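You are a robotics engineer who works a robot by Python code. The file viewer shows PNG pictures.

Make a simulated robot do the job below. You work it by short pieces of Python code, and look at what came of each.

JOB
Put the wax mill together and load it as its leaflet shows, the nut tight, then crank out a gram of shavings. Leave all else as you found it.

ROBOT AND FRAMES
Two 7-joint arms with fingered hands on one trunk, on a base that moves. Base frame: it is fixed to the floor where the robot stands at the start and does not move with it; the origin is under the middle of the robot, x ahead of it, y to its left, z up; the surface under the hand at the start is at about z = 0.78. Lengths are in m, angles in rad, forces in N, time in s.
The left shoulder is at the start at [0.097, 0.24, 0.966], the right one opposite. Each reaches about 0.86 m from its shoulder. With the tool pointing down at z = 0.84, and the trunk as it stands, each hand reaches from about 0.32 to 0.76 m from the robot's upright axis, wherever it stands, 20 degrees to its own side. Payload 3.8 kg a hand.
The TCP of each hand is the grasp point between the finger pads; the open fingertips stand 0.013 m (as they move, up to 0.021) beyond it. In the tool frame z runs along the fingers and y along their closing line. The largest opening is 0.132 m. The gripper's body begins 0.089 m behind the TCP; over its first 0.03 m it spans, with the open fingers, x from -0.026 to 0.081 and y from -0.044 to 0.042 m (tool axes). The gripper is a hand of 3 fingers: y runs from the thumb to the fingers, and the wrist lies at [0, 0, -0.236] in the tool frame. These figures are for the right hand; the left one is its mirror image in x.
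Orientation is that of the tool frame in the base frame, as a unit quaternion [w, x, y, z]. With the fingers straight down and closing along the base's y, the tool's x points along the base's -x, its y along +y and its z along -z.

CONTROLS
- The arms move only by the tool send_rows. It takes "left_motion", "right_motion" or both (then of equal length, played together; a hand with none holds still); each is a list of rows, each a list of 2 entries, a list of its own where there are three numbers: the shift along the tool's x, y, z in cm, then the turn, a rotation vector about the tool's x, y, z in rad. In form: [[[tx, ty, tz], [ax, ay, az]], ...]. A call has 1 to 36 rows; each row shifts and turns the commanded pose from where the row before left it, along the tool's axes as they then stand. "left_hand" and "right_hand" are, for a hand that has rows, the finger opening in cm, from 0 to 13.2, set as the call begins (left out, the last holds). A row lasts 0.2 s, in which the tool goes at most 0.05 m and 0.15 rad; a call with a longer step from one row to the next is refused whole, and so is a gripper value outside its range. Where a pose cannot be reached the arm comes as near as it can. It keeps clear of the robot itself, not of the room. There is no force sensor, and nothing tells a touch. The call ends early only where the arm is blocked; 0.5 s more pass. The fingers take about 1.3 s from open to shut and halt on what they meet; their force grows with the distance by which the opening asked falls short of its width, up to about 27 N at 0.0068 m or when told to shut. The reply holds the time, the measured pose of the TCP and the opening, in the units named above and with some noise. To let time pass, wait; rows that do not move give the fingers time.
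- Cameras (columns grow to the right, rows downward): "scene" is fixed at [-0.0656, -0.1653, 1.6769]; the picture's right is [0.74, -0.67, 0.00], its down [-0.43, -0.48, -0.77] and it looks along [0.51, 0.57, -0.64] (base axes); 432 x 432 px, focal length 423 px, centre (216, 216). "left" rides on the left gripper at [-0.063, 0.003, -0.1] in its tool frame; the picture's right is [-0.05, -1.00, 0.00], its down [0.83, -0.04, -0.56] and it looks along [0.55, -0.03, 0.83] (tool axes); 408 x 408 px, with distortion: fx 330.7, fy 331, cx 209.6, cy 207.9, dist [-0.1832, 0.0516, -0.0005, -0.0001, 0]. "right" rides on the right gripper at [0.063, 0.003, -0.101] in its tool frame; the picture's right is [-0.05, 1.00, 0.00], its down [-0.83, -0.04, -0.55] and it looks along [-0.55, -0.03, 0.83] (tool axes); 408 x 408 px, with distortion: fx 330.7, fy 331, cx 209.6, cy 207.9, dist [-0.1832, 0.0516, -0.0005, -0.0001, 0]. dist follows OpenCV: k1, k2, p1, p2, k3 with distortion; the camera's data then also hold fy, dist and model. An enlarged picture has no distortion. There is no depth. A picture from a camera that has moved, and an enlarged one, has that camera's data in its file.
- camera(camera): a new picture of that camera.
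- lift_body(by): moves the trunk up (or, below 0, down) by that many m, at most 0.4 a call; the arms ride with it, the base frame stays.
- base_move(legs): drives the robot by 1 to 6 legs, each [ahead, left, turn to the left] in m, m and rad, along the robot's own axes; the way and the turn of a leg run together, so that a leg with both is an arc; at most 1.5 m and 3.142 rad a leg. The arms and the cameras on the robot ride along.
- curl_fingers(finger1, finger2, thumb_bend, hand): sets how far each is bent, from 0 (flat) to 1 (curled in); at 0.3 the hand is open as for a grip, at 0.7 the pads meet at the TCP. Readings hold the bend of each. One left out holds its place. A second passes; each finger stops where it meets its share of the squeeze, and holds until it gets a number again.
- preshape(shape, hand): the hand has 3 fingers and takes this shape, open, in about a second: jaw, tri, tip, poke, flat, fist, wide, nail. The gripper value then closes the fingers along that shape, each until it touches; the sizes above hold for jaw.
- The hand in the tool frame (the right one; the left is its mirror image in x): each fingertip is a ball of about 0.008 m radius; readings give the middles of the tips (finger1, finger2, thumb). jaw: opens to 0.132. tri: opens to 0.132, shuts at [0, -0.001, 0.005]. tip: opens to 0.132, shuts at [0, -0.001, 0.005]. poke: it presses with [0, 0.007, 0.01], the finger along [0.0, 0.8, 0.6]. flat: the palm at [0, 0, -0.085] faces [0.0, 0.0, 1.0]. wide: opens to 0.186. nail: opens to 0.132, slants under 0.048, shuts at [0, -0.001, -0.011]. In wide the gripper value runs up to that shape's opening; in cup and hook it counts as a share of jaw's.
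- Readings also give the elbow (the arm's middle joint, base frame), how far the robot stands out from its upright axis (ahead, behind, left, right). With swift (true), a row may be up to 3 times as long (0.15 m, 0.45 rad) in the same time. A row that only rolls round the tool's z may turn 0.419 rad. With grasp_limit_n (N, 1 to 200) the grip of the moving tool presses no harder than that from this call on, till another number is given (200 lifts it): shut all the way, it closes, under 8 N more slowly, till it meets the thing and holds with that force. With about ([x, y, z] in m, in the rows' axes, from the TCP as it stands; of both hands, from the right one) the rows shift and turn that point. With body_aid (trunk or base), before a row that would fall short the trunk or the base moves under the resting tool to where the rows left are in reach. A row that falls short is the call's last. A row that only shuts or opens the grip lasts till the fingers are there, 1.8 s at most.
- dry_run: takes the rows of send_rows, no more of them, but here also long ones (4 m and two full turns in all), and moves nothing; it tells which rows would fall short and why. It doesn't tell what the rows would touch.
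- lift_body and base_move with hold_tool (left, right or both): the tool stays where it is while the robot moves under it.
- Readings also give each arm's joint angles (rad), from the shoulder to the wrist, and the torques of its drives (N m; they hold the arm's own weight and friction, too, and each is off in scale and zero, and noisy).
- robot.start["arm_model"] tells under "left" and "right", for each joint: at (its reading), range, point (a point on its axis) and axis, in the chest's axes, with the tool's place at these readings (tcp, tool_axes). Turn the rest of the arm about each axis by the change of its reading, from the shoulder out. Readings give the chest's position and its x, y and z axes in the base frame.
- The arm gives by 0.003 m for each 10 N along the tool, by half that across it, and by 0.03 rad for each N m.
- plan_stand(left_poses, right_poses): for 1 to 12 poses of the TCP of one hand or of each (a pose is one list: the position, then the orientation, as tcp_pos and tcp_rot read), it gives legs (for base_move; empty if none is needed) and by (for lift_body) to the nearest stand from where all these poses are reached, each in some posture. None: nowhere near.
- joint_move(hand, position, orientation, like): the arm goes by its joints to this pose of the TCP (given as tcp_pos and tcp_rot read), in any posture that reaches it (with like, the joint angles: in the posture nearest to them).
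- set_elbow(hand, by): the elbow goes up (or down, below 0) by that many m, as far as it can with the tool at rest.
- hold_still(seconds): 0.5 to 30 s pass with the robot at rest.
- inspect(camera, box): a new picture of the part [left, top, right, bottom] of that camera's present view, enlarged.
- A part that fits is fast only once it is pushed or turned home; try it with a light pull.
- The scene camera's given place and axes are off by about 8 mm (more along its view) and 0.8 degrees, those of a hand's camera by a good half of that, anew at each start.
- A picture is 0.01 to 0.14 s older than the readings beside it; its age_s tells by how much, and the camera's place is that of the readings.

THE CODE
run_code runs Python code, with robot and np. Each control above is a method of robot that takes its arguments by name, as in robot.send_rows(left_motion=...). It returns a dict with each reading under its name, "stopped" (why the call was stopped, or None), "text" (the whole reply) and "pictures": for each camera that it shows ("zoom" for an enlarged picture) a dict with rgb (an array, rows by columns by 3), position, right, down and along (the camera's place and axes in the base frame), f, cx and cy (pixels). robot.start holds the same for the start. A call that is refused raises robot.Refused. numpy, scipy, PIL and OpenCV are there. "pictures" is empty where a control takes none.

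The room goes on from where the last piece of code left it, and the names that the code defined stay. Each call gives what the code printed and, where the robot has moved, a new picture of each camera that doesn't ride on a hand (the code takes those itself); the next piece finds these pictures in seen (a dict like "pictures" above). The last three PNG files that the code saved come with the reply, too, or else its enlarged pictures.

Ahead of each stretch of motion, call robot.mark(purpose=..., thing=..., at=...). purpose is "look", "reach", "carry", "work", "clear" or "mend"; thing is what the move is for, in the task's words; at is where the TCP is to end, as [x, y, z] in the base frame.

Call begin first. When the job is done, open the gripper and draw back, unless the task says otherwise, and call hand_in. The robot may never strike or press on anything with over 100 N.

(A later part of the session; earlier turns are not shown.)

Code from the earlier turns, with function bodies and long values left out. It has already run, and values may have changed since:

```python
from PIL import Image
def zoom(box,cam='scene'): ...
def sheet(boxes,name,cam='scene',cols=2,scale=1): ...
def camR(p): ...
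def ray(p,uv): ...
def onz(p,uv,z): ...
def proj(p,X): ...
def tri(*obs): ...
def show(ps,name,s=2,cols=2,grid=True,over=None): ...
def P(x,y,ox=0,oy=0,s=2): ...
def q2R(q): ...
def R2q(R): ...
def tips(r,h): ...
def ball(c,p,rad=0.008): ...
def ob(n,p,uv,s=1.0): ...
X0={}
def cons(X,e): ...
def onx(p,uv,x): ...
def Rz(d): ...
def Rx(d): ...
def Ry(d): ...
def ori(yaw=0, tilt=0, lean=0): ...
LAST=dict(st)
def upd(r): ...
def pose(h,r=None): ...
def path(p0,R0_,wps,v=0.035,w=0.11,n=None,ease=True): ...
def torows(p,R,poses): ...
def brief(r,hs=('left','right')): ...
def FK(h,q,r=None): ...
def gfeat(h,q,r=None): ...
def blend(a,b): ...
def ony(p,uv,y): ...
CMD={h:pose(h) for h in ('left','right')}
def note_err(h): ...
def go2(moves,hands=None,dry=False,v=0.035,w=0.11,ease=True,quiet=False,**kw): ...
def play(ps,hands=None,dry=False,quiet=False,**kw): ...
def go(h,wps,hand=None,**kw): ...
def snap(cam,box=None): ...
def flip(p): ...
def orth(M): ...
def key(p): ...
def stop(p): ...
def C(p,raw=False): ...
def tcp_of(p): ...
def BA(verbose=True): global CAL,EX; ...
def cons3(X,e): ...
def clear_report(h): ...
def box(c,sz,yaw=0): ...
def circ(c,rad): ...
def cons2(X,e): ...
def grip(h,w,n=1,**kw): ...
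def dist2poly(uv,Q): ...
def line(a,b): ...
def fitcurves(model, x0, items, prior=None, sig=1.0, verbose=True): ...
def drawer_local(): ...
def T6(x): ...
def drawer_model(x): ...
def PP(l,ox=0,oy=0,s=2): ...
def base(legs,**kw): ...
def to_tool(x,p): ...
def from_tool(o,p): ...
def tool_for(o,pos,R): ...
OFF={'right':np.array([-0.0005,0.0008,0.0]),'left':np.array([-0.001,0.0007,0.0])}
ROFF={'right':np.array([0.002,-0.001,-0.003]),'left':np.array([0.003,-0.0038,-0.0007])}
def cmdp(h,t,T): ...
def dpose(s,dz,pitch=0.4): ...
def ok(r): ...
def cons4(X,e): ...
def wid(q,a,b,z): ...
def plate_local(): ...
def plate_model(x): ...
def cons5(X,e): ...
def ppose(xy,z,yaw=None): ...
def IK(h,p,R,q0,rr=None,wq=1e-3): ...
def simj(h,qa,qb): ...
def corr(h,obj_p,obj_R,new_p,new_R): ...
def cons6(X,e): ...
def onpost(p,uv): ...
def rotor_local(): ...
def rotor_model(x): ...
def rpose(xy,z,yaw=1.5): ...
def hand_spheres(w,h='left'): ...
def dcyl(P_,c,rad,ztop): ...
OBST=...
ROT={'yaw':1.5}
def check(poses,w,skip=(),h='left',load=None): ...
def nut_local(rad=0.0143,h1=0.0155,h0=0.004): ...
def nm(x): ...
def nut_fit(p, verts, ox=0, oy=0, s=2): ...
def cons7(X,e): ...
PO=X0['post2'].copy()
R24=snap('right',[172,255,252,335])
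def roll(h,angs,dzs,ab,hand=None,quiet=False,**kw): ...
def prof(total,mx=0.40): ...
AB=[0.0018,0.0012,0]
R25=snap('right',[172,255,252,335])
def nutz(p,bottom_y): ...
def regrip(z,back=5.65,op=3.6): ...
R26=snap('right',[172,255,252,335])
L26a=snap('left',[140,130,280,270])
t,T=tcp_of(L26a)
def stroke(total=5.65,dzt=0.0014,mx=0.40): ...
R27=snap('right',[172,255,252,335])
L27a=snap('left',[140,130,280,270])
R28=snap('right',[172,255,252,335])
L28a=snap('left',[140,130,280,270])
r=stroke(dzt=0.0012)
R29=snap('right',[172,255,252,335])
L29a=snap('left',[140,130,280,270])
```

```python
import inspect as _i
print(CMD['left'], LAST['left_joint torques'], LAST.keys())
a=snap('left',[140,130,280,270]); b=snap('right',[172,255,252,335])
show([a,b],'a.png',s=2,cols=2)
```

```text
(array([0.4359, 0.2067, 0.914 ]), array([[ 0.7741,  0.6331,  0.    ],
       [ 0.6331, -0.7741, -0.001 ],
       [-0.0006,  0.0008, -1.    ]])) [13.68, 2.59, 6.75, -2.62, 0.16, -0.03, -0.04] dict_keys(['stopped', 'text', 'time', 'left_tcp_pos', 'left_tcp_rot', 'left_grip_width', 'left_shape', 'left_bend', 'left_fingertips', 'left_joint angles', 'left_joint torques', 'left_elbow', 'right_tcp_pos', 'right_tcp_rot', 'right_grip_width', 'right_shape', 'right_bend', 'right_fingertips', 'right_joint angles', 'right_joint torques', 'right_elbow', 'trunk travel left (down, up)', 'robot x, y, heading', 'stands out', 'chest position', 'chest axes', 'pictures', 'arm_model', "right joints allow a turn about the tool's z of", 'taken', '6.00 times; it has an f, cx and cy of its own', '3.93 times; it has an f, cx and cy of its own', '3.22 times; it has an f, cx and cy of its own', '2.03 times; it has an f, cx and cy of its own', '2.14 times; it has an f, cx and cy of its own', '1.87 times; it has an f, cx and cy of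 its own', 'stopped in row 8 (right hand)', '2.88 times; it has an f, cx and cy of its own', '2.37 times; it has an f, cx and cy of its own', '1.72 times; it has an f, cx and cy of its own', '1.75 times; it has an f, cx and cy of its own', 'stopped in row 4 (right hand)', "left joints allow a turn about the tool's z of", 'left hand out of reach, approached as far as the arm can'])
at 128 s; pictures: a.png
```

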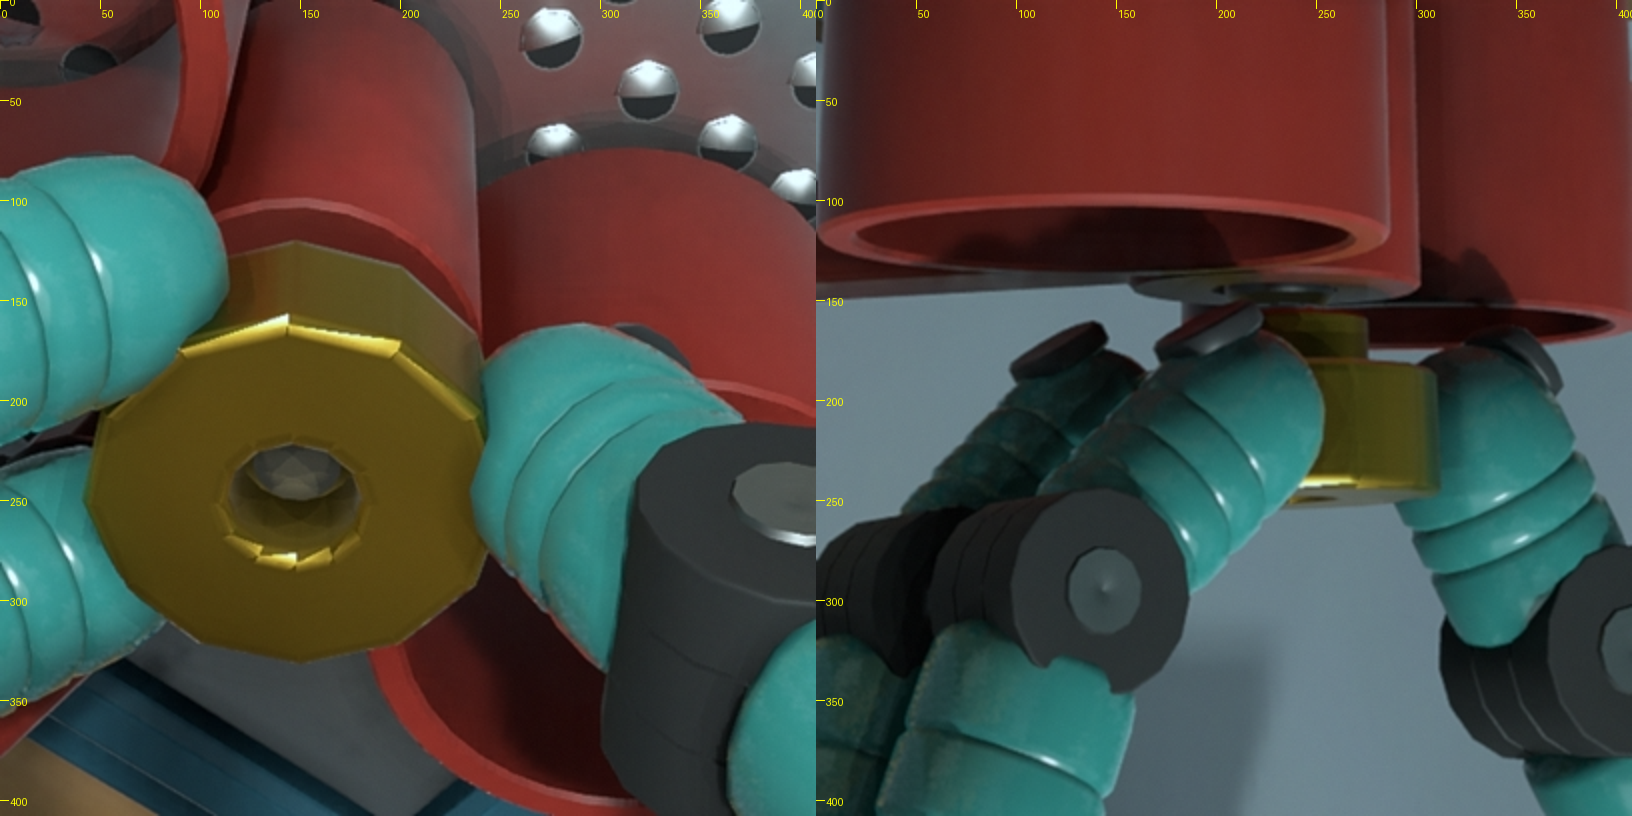

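```python
robot.mark(purpose='work',thing='nut',at=[0.4388,0.2061,0.9138])
regrip(0.9143)
a0=snap('left',[140,130,280,270])
r=stroke(3.2,0.0005)
print(LAST['left_joint torques'],LAST['left_joint angles'],LAST['left_grip_width'])
a=snap('left',[140,130,280,270]); b=snap('right',[172,255,252,335])
show([a,b],'a.png',s=2,cols=2)
```

```text
t 137.3 stopped None
  left [0.4372 0.2044 0.9134] z [-0.004  0.    -1.   ] x [-0.9999  0.01    0.004 ] w 0.0191 el [0.3131, 0.4689, 1.0946] 
    q [2.377, 1.311, -1.295, 1.97, -1.159, 1.716, -0.353] tau [12.82, -0.08, 5.94, -3.87, -1.04, -0.48, -0.11]
   err [-0.0026 -0.0013 -0.0004  0.001   0.004  -0.004 ] tips [[-0.0126, 0.0167, 0.005], [0.0118, 0.0118, 0.0042], [0.0004, -0.017, 0.0032]]
[12.82, -0.08, 5.94, -3.87, -1.04, -0.48, -0.11] [2.377, 1.311, -1.295, 1.97, -1.159, 1.716, -0.353] 0.0191
at 137 s; pictures: scene, a.png
```

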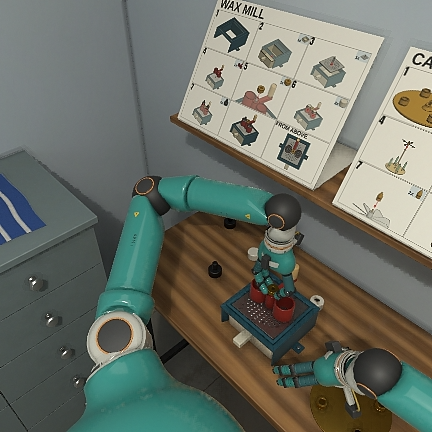

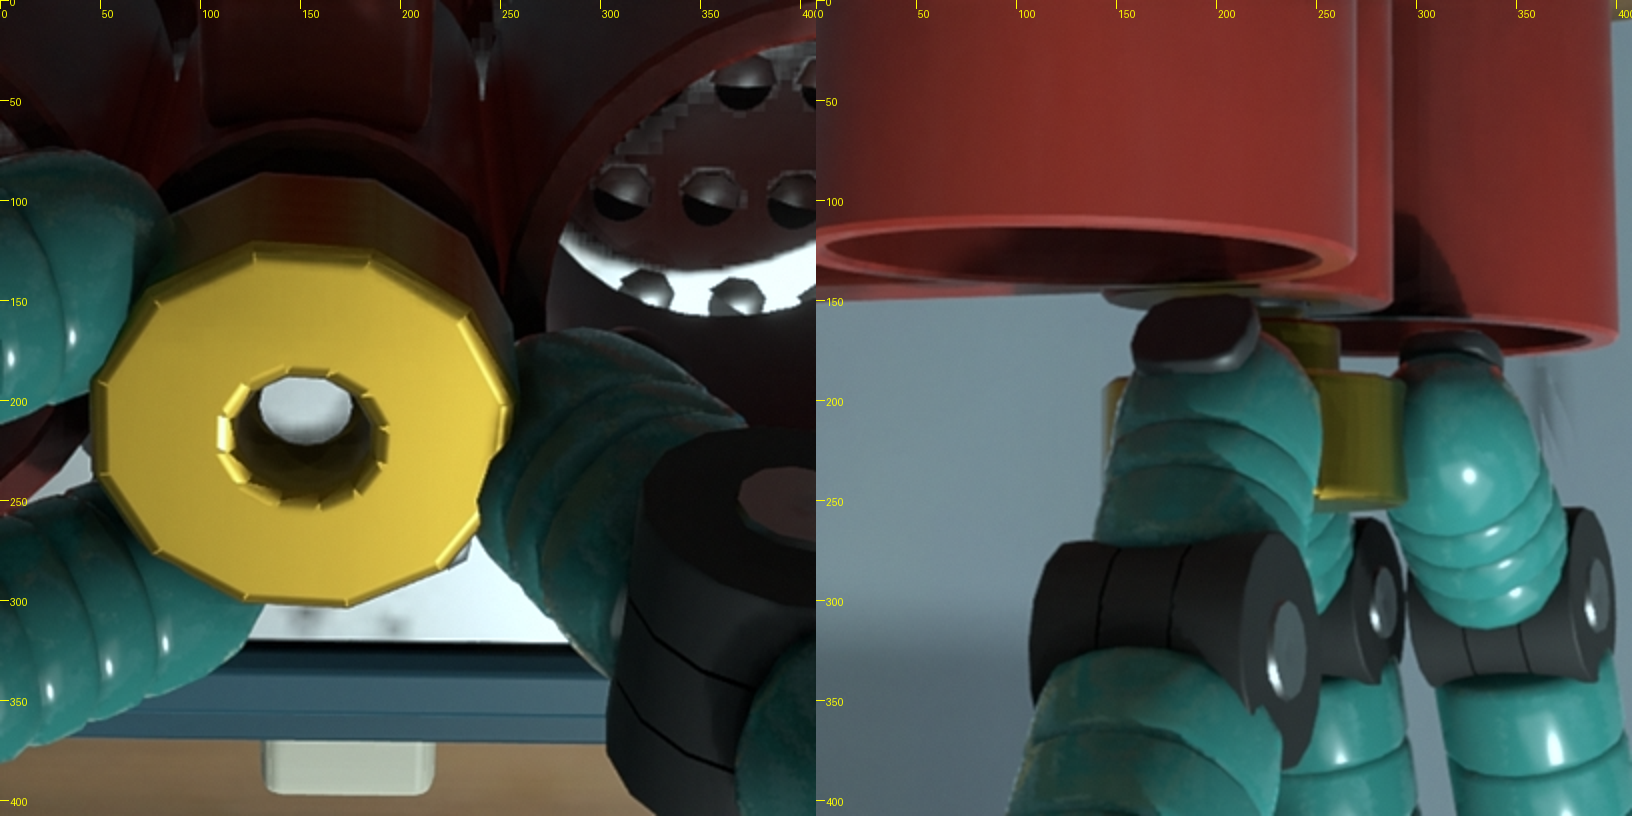

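```python
b2=snap('right',[184,262,252,330])
im=Image.fromarray(b2['rgb']).crop((130,90,330,230)); 
import PIL.ImageEnhance as E
im=E.Brightness(im).enhance(1.7).resize((1600,1120),Image.BICUBIC); im.save('a.png')
T=[]
for k in range(6):
    r=robot.camera(camera='left'); T.append(r.get('left_joint torques'))
print(T)
print(r['text'])
show([a0,a],'b.png',s=2)
```

```text
[None, None, None, None, None, None]
taken
at 137 s; pictures: a.png, b.png
```

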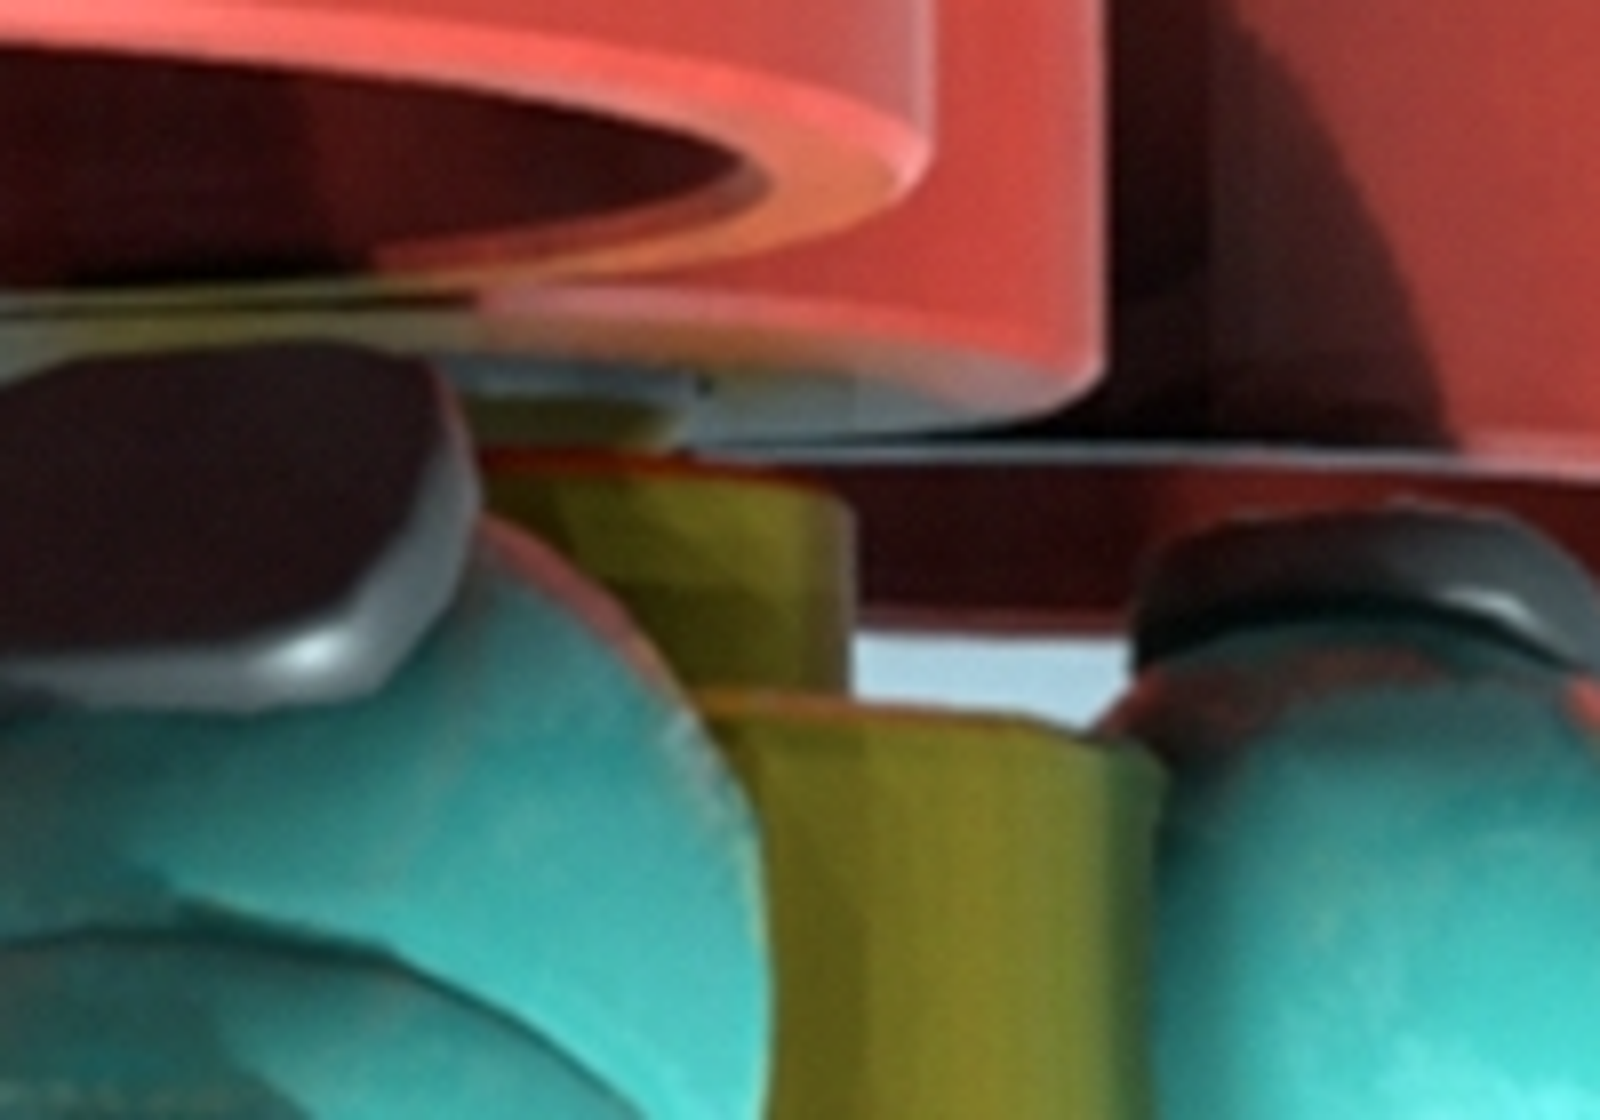

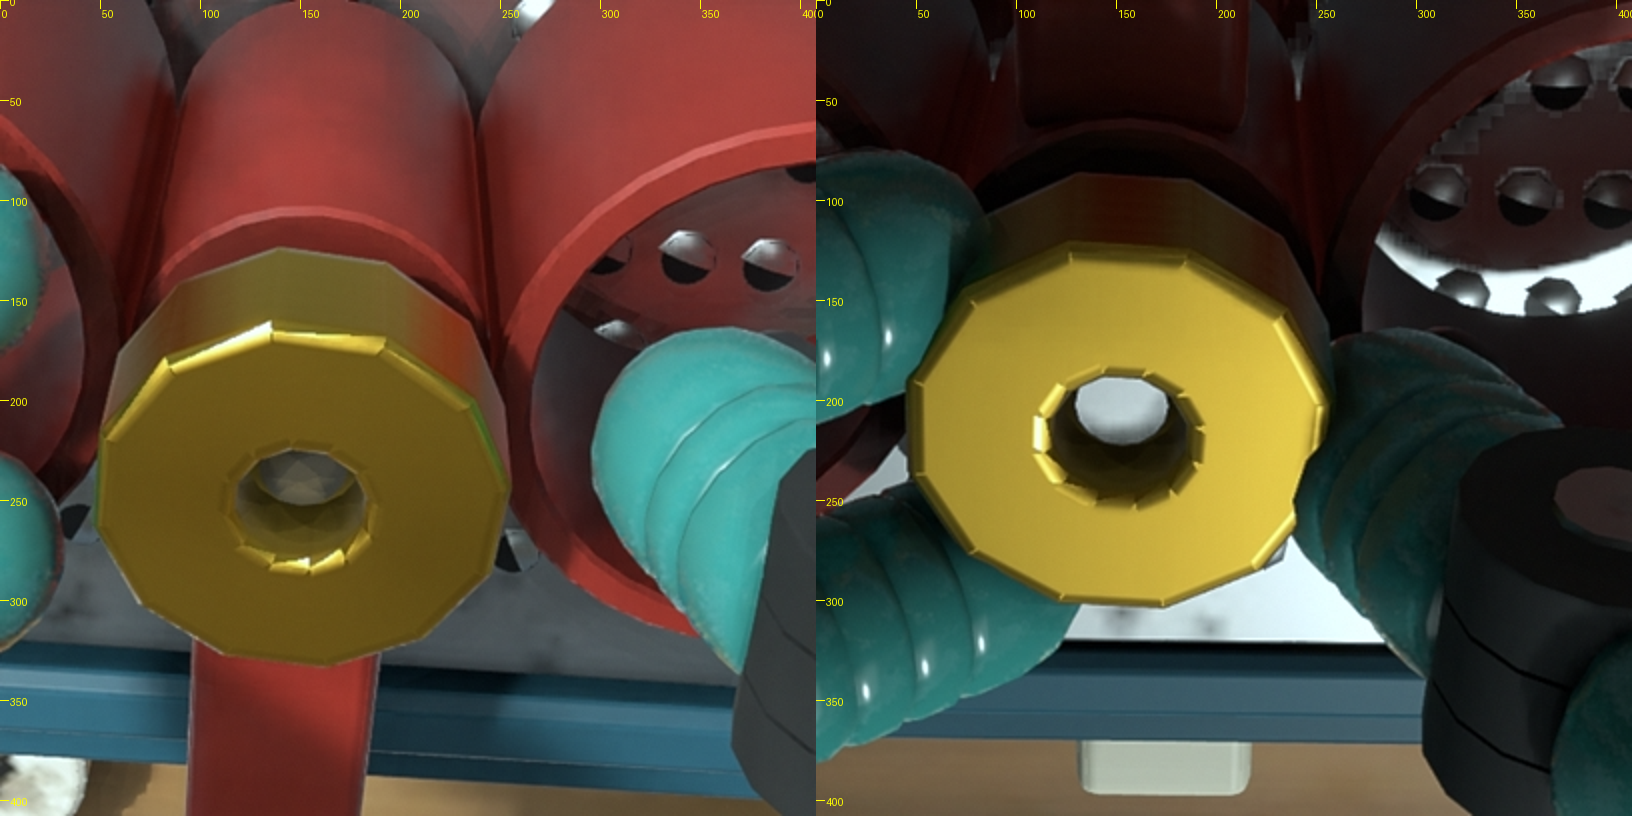

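```python
def nutphase(p,show_=False):
    # outline of the nut's top face on its own plane -> 12-fold phase in the world
    pass
robot.mark(purpose='work',thing='nut',at=[0.4388,0.2061,0.9138])
r=roll('left',[0.1,0.1],[0,0],AB)
a1=snap('left',[140,130,280,270]); b1=snap('right',[172,255,252,335])
show([a,a1,b,b1],'a.png',s=2,cols=2)
```

```text
t 138.2 stopped None
  left [0.4376 0.2069 0.9151] z [ 0.0062  0.0014 -1.    ] x [-0.9779  0.2089 -0.0058] w 0.0185 el [0.3152, 0.4712, 1.0921] 
    q [2.356, 1.311, -1.264, 1.977, -1.169, 1.73, -0.543] tau [12.04, 0.49, 5.37, -3.65, -1.02, -1.15, -0.26]
   err [-0.0019  0.0016  0.0013  0.0024 -0.0062 -0.0044] tips [[-0.0112, 0.0196, 0.0047], [0.012, 0.0091, 0.0031], [0.0002, -0.016, 0.0026]]
at 138 s; pictures: scene, a.png
```

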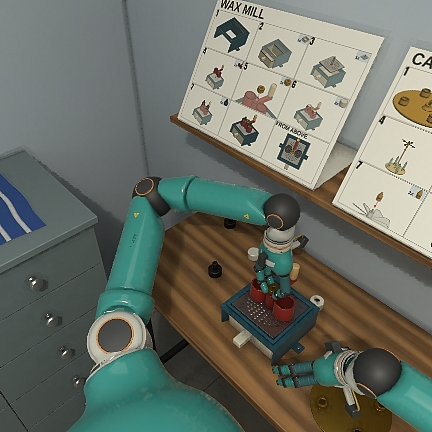

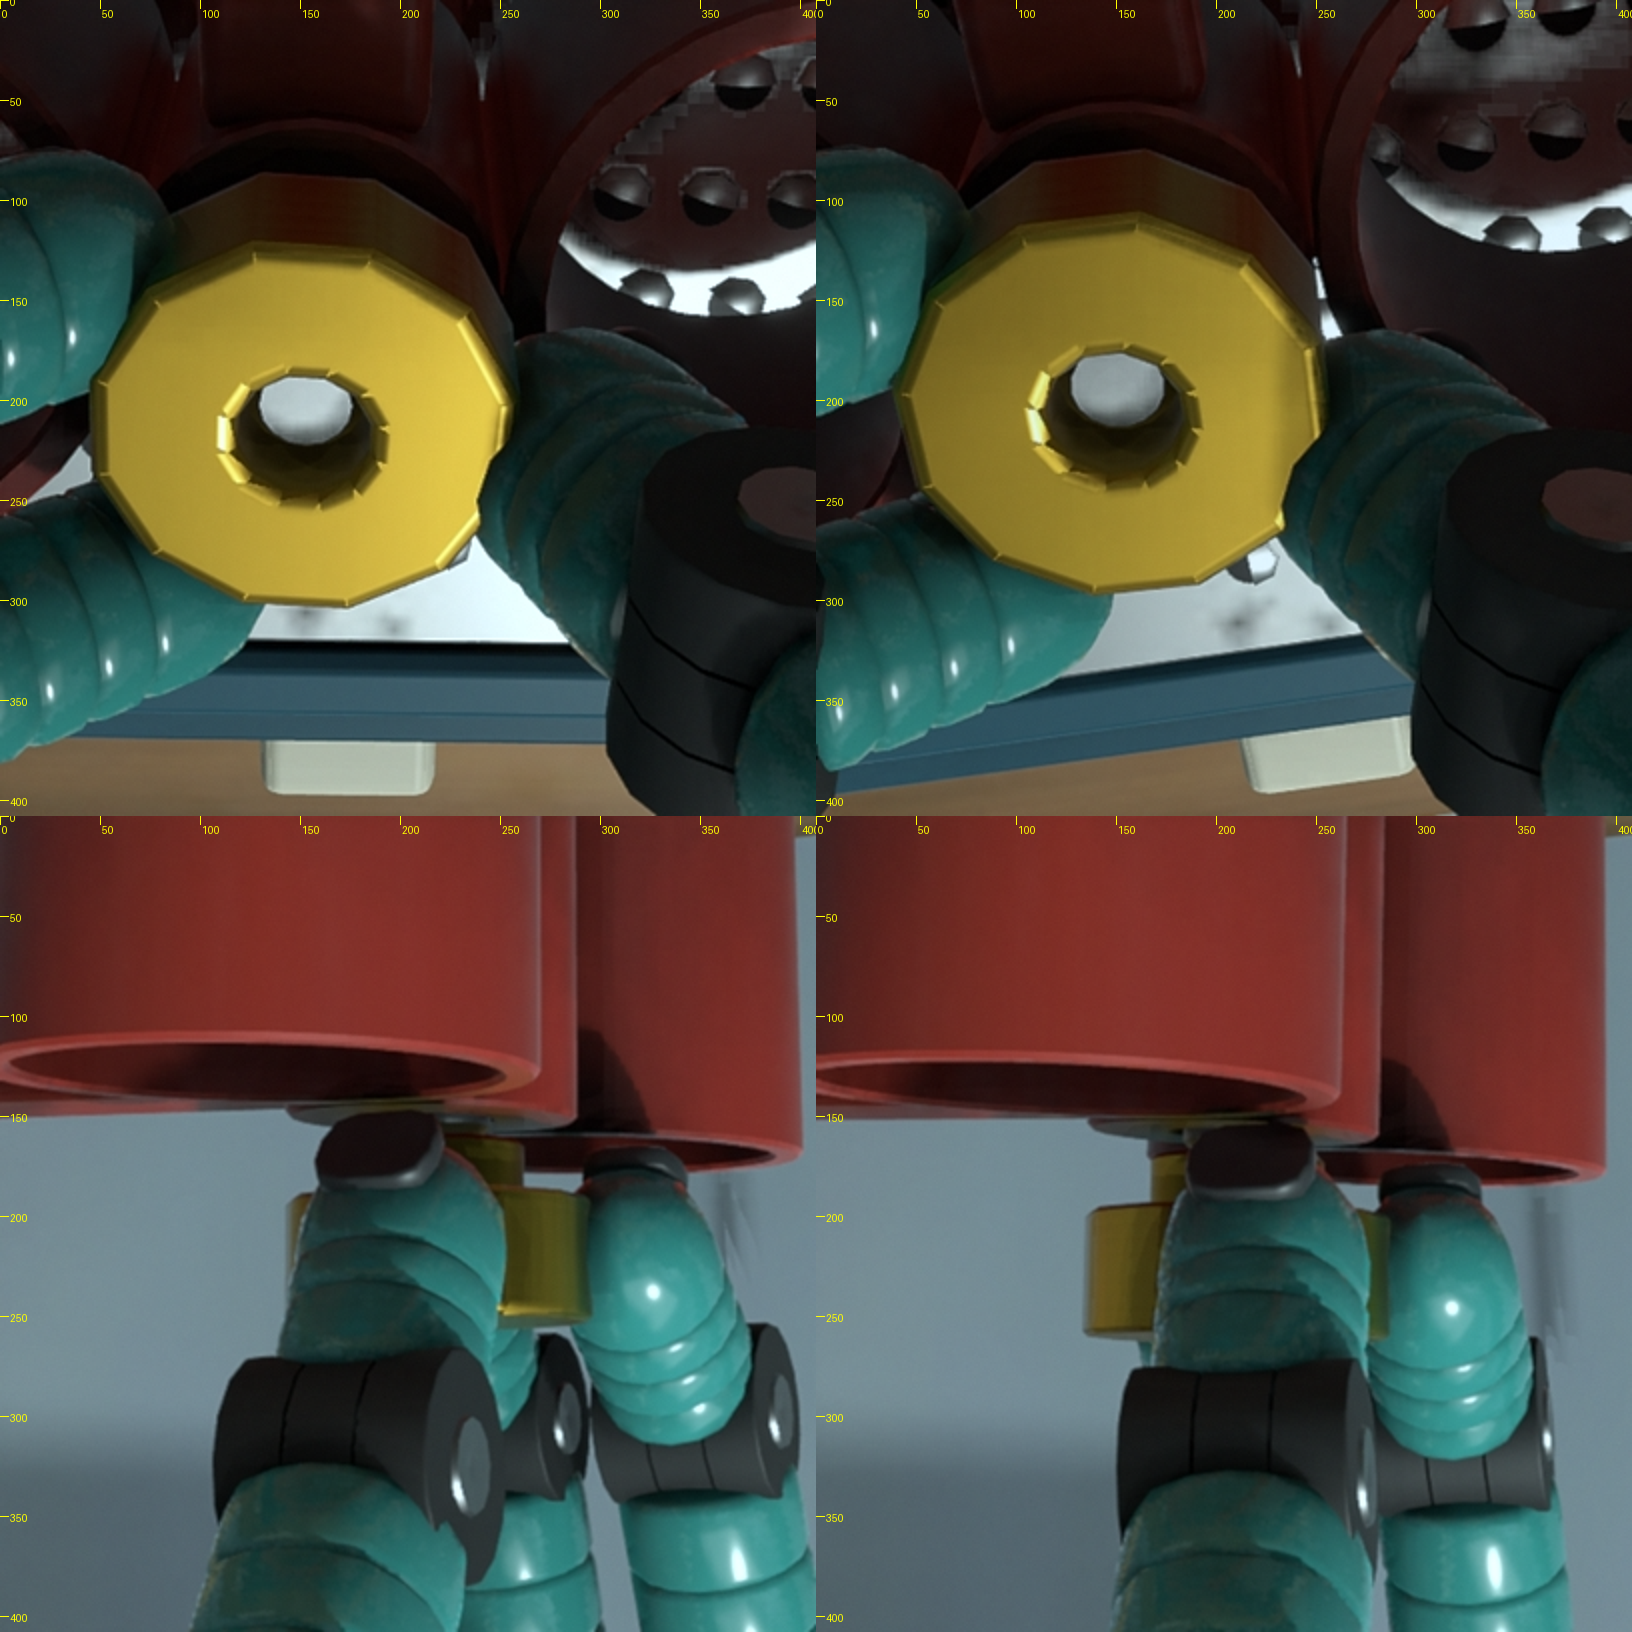

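```python
V={'a0':(a0,[(272,334),(382,350),(467,410),(497,495),(480,578),(421,635),(330,660),(232,650),(148,600),(108,525),(116,437),(172,368)]),
'a':(a,[(256,262),(370,265),(458,320),(500,408),(348,600),(247,595),(158,549),(106,472),(108,385),(160,307)]),
'a1':(a1,[(211,236),(322,230),(425,270),(490,350),(380,578),(280,585),(182,555),(112,487),(96,395),(127,308)])}
for k,(p,vs) in V.items():
    pc=C(p); pts=np.array([onz(pc,P(x,y,0,0,2),0.9135) for x,y in vs])[:,:2]
    A=np.c_[2*pts,np.ones(len(pts))]; s=np.linalg.lstsq(A,(pts**2).sum(1),rcond=None)[0]; c=s[:2]; rr=np.sqrt(s[2]+c@c)
    an=np.arctan2(*(pts-c).T[::-1]); ph=np.degrees(np.angle(np.exp(12j*an).mean()))/12
    T=p['cmd'][1]; yaw=np.degrees(np.arctan2(-T[1,0],-T[0,0]))
    print(k,c.round(4),rr.round(4),'phase',round(ph,1),'hand yaw',round(yaw,1),'in hand',round((ph-yaw)%30,1))
```

```text
a0 [0.4401 0.2072] 0.0134 phase 12.1 hand yaw -177.0 in hand 9.1
a [0.4395 0.2052] 0.0133 phase 13.9 hand yaw -0.3 in hand 14.2
a1 [0.4402 0.207 ] 0.0138 phase 13.6 hand yaw -11.8 in hand 25.5
at 138 s; pictures: none, as the robot has not moved
```

```python
robot.mark(purpose='work',thing='nut',at=[0.4388,0.2061,0.9138])
r=regrip(0.9138,back=0.6,op=3.4)
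a2=snap('left',[140,130,280,270]); b2=snap('right',[172,255,252,335])
r=grip('left',0.0)
a3=snap('left',[140,130,280,270])
r=roll('left',[0.12,0.14,0.08],[0,0,0],AB)
a4=snap('left',[140,130,280,270]); b4=snap('right',[172,255,252,335])
show([a3,a4,b2,b4],'a.png',s=2,cols=2)
```

```text
t 142.0 stopped None
  left [0.4399 0.2057 0.9128] z [ 0.0015 -0.0079 -1.    ] x [-0.9255 -0.3788  0.0015] w 0.0178 el [0.3107, 0.4734, 1.099] 
    q [2.409, 1.321, -1.333, 1.967, -1.152, 1.693, 0.031] tau [12.66, 0.76, 5.69, -3.3, 0.04, 0.54, 0.01]
    err [-0.0002 -0.0008 -0.001  -0.0068 -0.0016 -0.0054] tau resid [ 0.7 -0.8 -0.4 -1.   0.   0.5  0. ]
t 143.1 stopped None
  left [0.4373 0.2053 0.9131] z [ 0.0001 -0.002  -1.    ] x [-0.9978 -0.066   0.0001] w 0.0181 el [0.3133, 0.4683, 1.0979] 
    q [2.381, 1.312, -1.306, 1.972, -1.159, 1.707, -0.281] tau [12.77, 1.91, 5.25, -3.55, -1.38, 0.73, -0.36]
   err [-0.0026 -0.0005 -0.0007 -0.001  -0.      0.0121] tips [[-0.0111, 0.0179, 0.0045], [0.0116, 0.0156, 0.0045], [0.0002, -0.0164, 0.0036]]
at 143 s; pictures: scene, a.png
```

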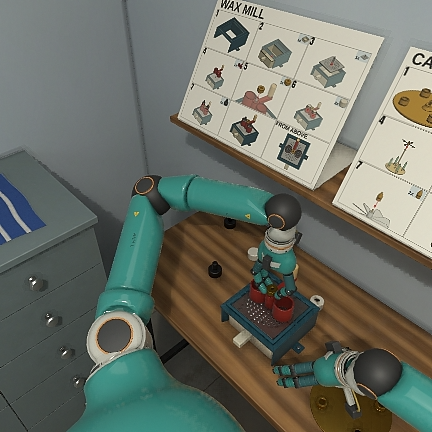

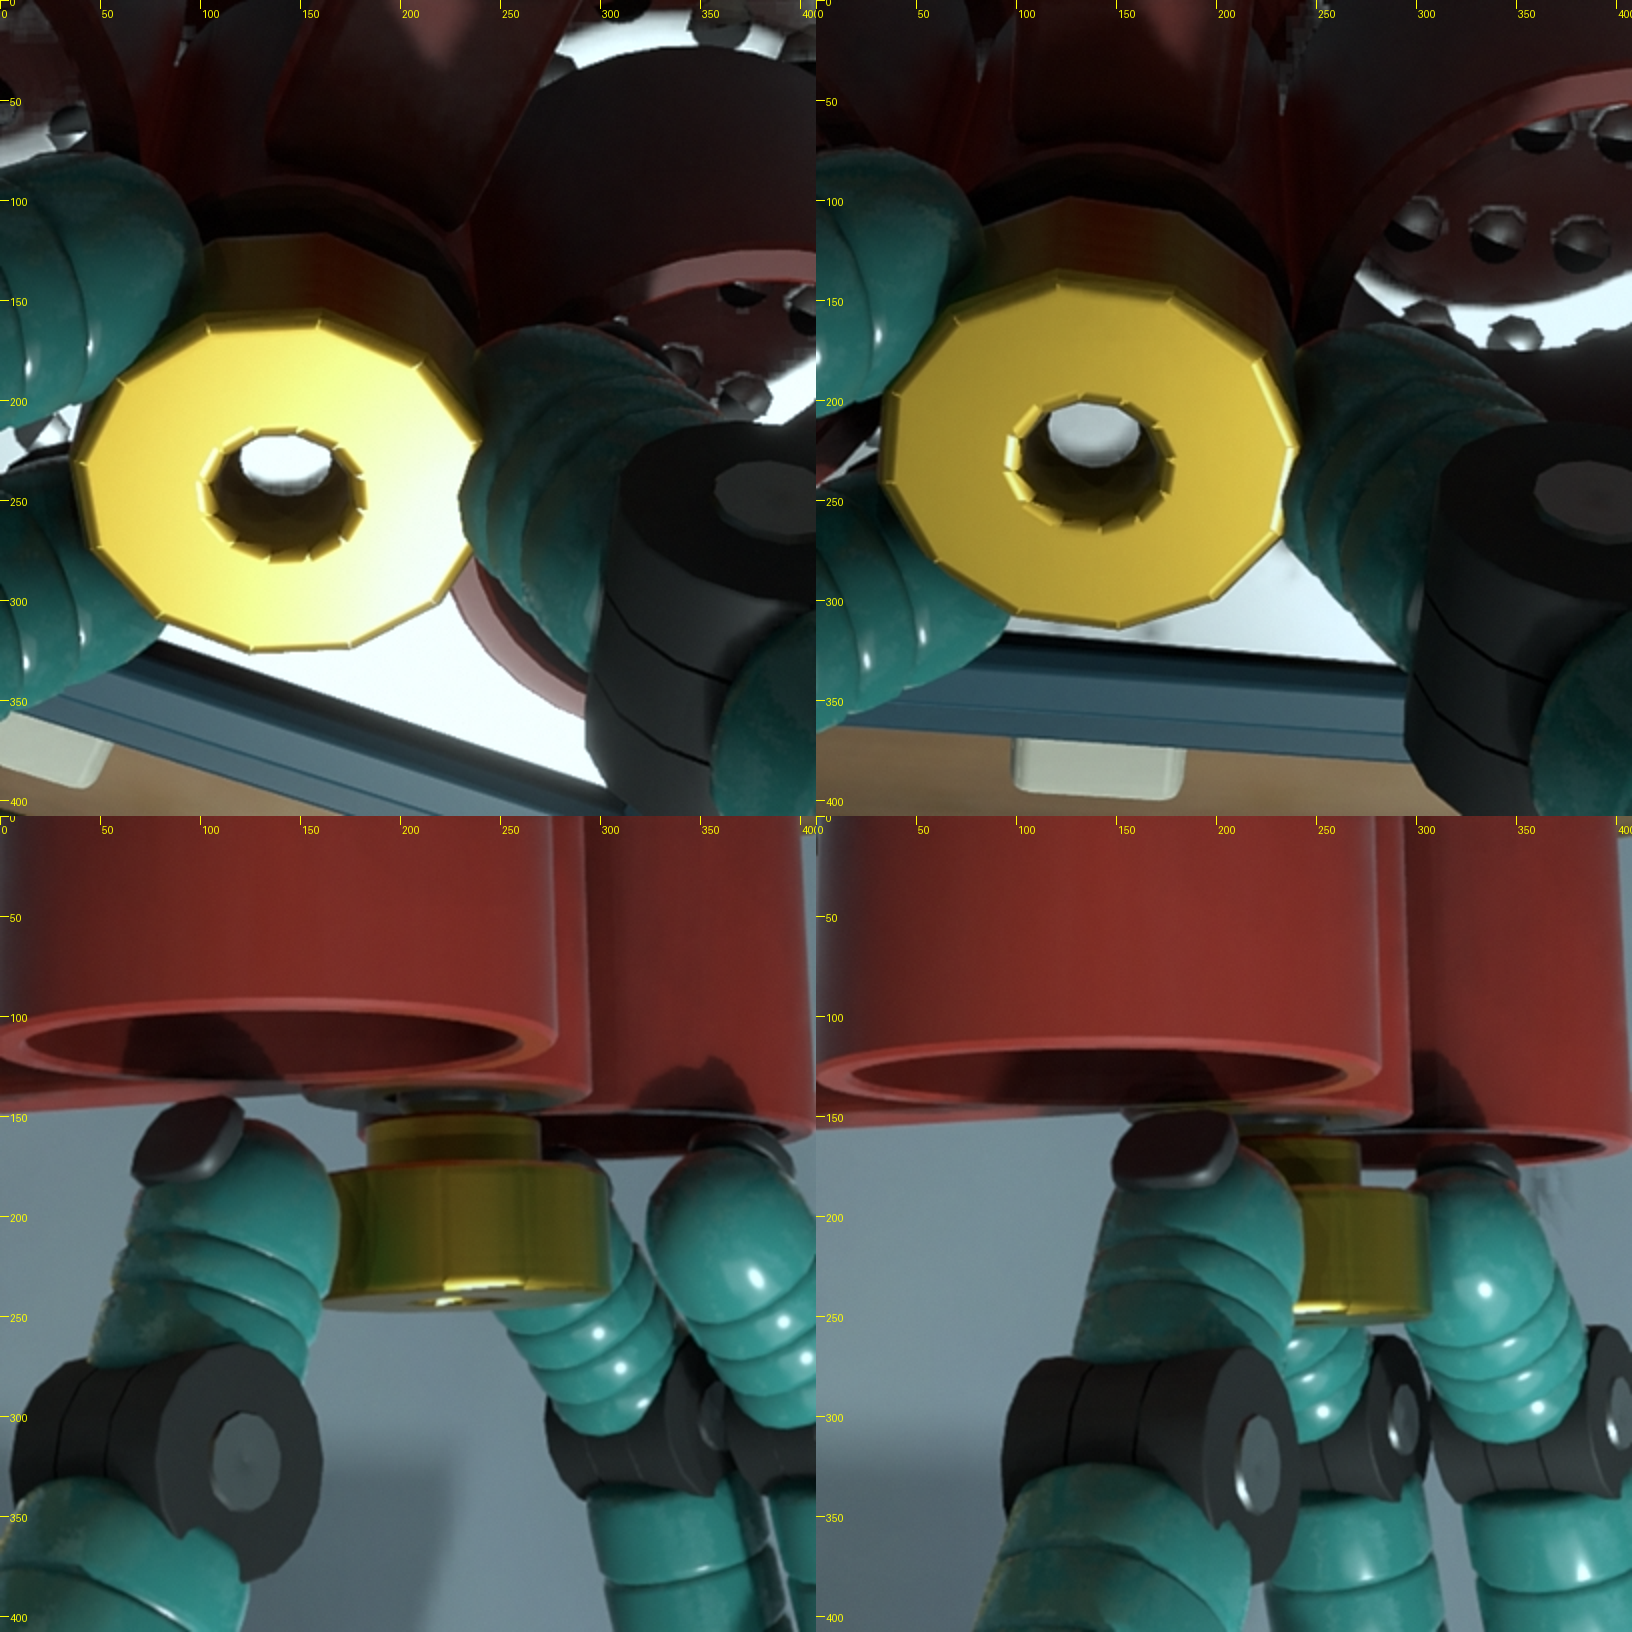

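```python
def nph(p,vs,z=0.9135):
    pc=C(p); pts=np.array([onz(pc,P(x,y,0,0,2),z) for x,y in vs])[:,:2]
    A=np.c_[2*pts,np.ones(len(pts))]; s=np.linalg.lstsq(A,(pts**2).sum(1),rcond=None)[0]; c=s[:2]; rr=np.sqrt(s[2]+c@c)
    an=np.arctan2(*(pts-c).T[::-1]); ph=np.degrees(np.angle(np.exp(12j*an).mean()))/12
    T=p['cmd'][1]; yaw=np.degrees(np.arctan2(-T[1,0],-T[0,0]))
    print(c.round(4),rr.round(4),'phase',round(ph%30,1),'hand yaw',round(yaw,1))
nph(a3,[(210,332),(320,324),(416,367),(435,602),(350,643),(251,649),(161,616),(99,548),(86,463),(125,383)])
nph(a4,[(x-816,y) for x,y in [(1061,286),(1169,301),(1255,364),(1288,450),(1273,533),(1213,597),(1119,624),(1019,609),(936,559),(895,481),(899,395),(959,322)]])
l1=snap('scene',[195,20,345,170]); l2=snap('scene',[255,115,327,187]); l3=snap('scene',[288,85,360,157]); l4=snap('scene',[215,95,287,167])
show([l1,l2,l3,l4],'a.png',s=2,cols=2,grid=False)
```

```text
[0.4378 0.2072] 0.0132 phase 13.9 hand yaw 22.6
[0.4375 0.2077] 0.0132 phase 12.8 hand yaw 3.1
at 143 s; pictures: a.png
```

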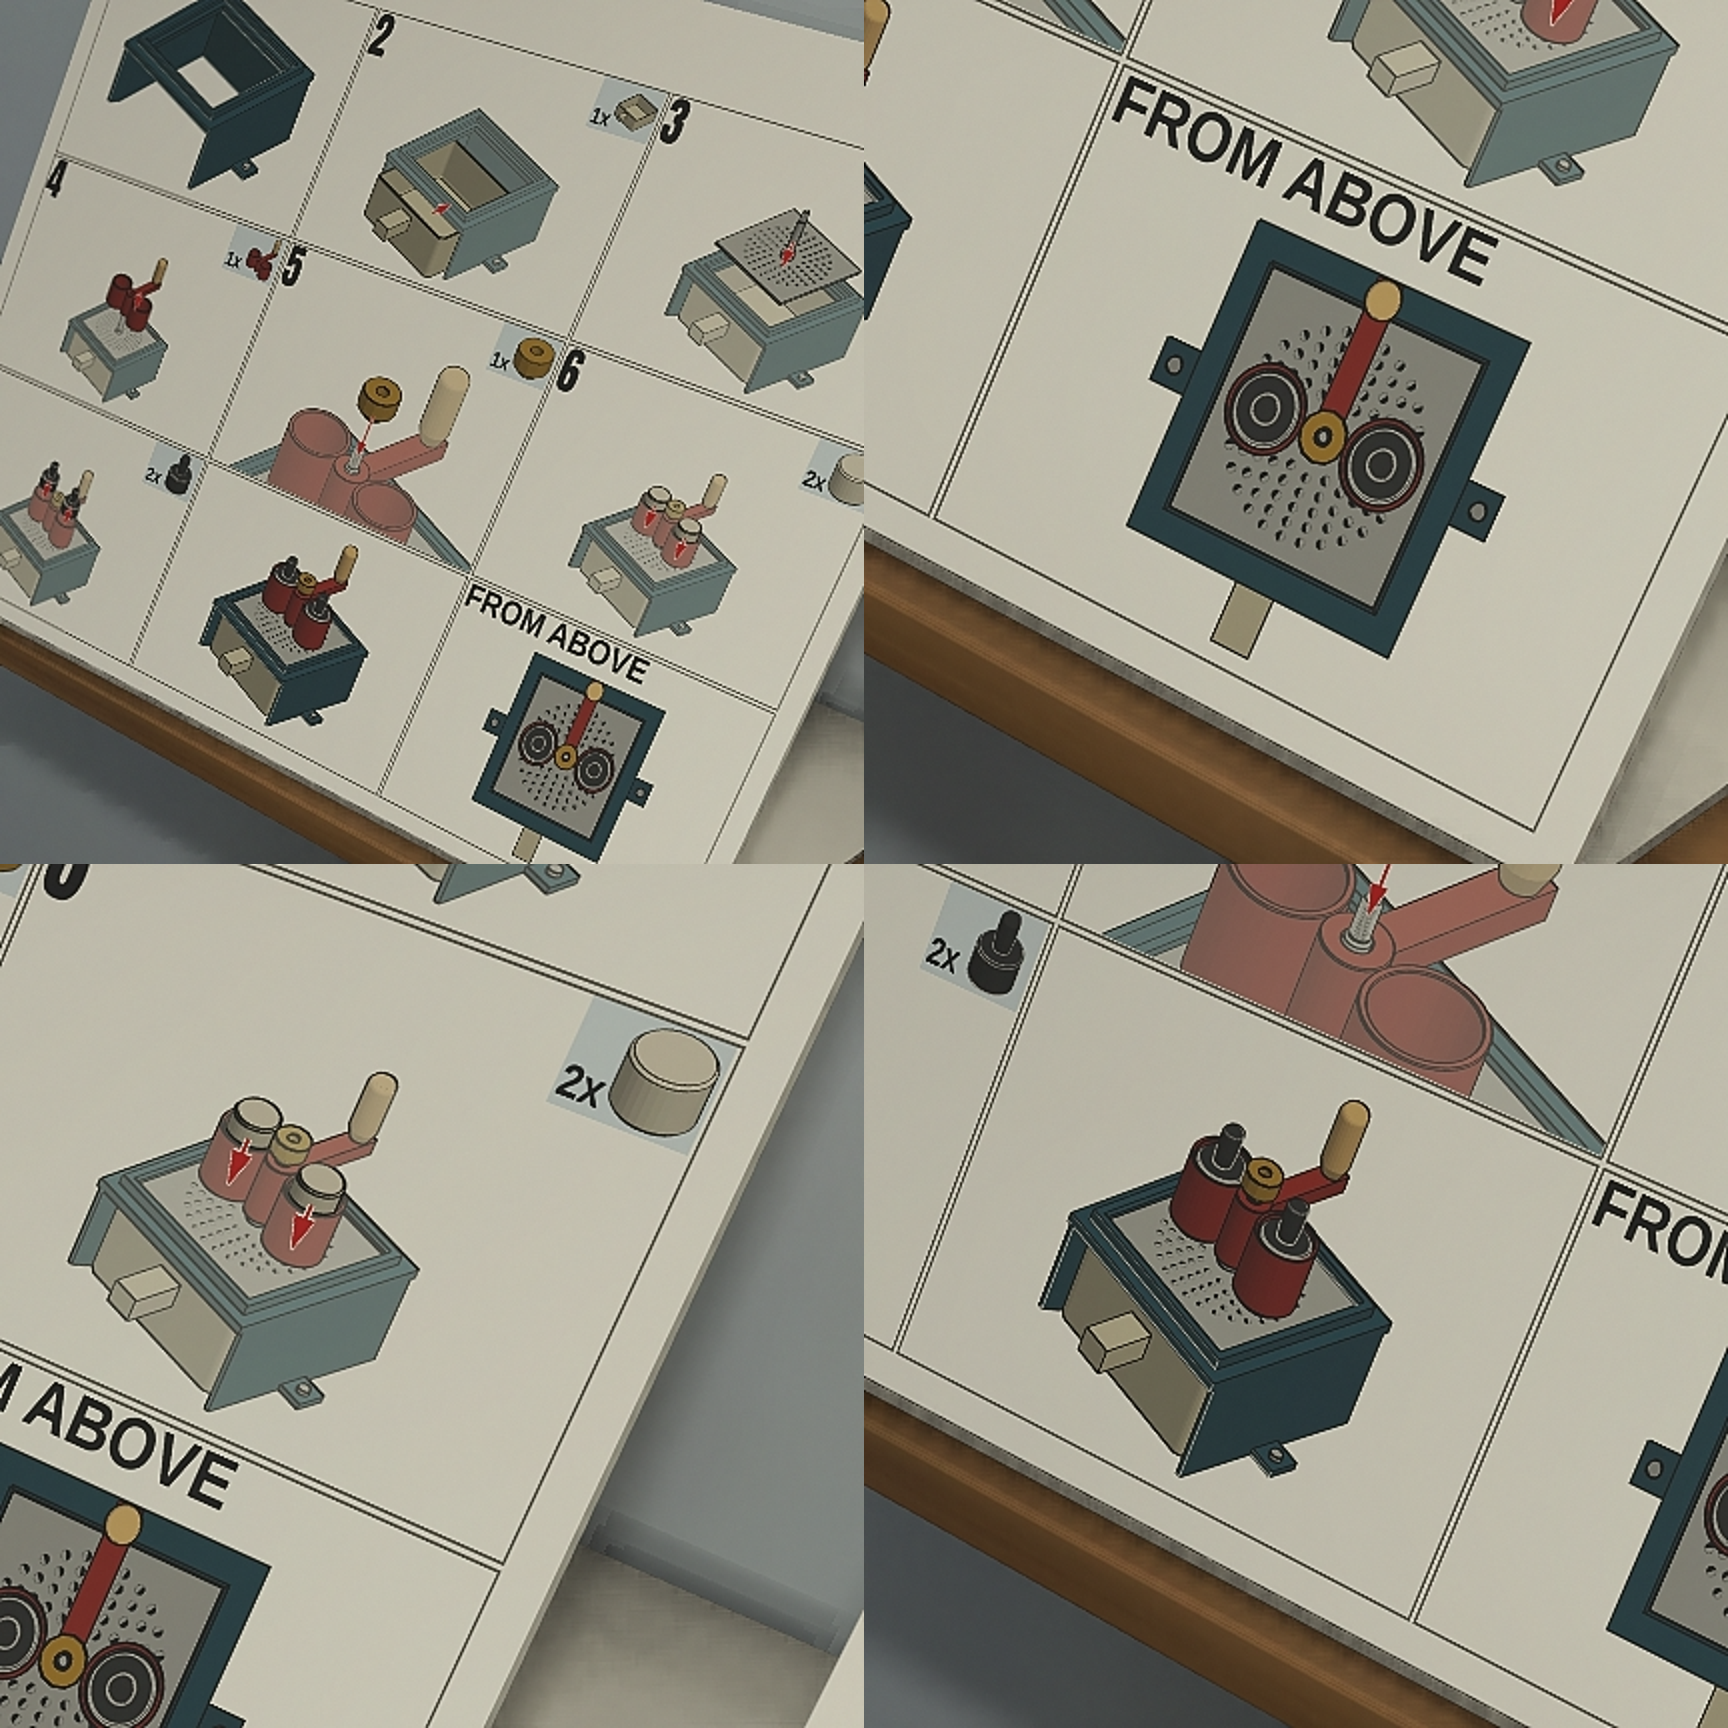

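```python
print(OBST,ROT,OFF,ROFF)
print({k:np.round(v,4) for k,v in X0.items()})
s=snap('scene',[190,200,340,350]); s2p=snap('scene',[281,265,353,337])
show([s,s2p],'a.png',s=2)
```

```text
{'w1': ((0.449, 0.42), 0.018, 0.825), 'w2': ((0.6164, 0.539), 0.018, 0.825), 's1': ((0.5774, 0.395), 0.018, 0.801), 's2': ((0.573, 0.162), 0.018, 0.801)} {'yaw': 1.5} {'right': array([-0.001 ,  0.0021,  0.    ]), 'left': array([-0.0003, -0.0007,  0.    ])} {'right': array([ 0.002, -0.001, -0.003]), 'left': array([0.001, 0.   , 0.   ])}
{'c1': array([ 0.4598, -0.0087,  0.7989]), 'c2': array([ 0.3717, -0.011 ,  0.799 ]), 'cpin': array([ 0.4173, -0.0539,  0.8052]), 'cupL0': array([0.3126, 0.4233, 0.8193]), 'cupR0': array([0.3156, 0.3494, 0.8193]), 'hfootBR': array([0.5233, 0.1248, 0.7804]), 'hfootL': array([0.3561, 0.2893, 0.7805]), 'hfootR': array([0.3612, 0.1202, 0.7805]), 'htopBL': array([0.5218, 0.2941, 0.8482]), 'htopBR': array([0.5263, 0.1246, 0.8482]), 'htopL': array([0.3527, 0.2895, 0.8482]), 'htopR': array([0.3572, 0.12  , 0.848 ]), 'hub0': array([0.3134, 0.3865, 0.8202]), 'knob0': array([0.3874, 0.3896, 0.8614]), 'pl_fl': array([0.4466, 0.6194, 0.7829]), 'pl_fr': array([0.4635, 0.4893, 0.7827]), 'pl_nl': array([0.3162, 0.6021, 0.7828]), 'pl_nr': array([0.3334, 0.472 , 0.7828]), 'post0': array([0.3899, 0.5456, 0.8423]), 'screwL': array([0.4367, 0.3034, 0.7853]), 'screwR': array([0.4428, 0.1104, 0.7853]), 'w1': array([0.4494, 0.4197, 0.8245]), 'board': array([ 0.5996, -0.1883,  0.7866]), 'c3': array([ 0.3742, -0.0988,  0.799 ]), 'c4': array([ 0.4621, -0.0964,  0.7988]), 'd1': array([ 0.5212, -0.1048,  0.8344]), 'd2': array([0.5181, 0.0399, 0.8342]), 'd3': array([0.6632, 0.0444, 0.8342]), 'd4': array([ 0.6663, -0.1006,  0.8344]), 'ha': array([ 0.5837, -0.1484,  0.8124]), 'hb': array([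 0.5835, -0.148 ,  0.8258]), 'hc': array([ 0.6068, -0.1474,  0.8259]), 'tcorner': array([0.2579, 0.6513, 0.7801]), 'nut0': array([0.5878, 0.2245, 0.7966]), 's1': array([0.5778, 0.3949, 0.8006]), 's2': array([0.5734, 0.1617, 0.8007]), 'riBL': array([0.5057, 0.277 , 0.8549]), 'riBR': array([0.5094, 0.1408, 0.8548]), 'riFL': array([0.3696, 0.2733, 0.8548]), 'riFR': array([0.3732, 0.1371, 0.8549]), 'roBL': array([0.5118, 0.2834, 0.8549]), 'roBR': array([0.5159, 0.1348, 0.8549]), 'roFL': array([0.3632, 0.2793, 0.8549]), 'roFR': array([0.3673, 0.1307, 0.8548]), 'q_fl': array([0.4459, 0.6242, 0.7829]), 'q_fr': array([0.4636, 0.4941, 0.7829]), 'q_nl': array([0.316 , 0.6064, 0.7828]), 'q_nr': array([0.3337, 0.4764, 0.7829]), 'q_top': array([0.3898, 0.5502, 0.8423]), 'collar': array([0.4386, 0.2058, 0.8567]), 'post': array([0.4387, 0.2058, 0.9103]), 'w2': array([0.6168, 0.539 , 0.8239]), 'post2': array([0.4388, 0.2061, 0.9109]), 'hub1': array([0.4391, 0.2064, 0.897 ]), 'knob1': array([0.5151, 0.2073, 0.9338]), 'nut1': array([0.4384, 0.2057, 0.935 ])}
at 143 s; pictures: a.png
```

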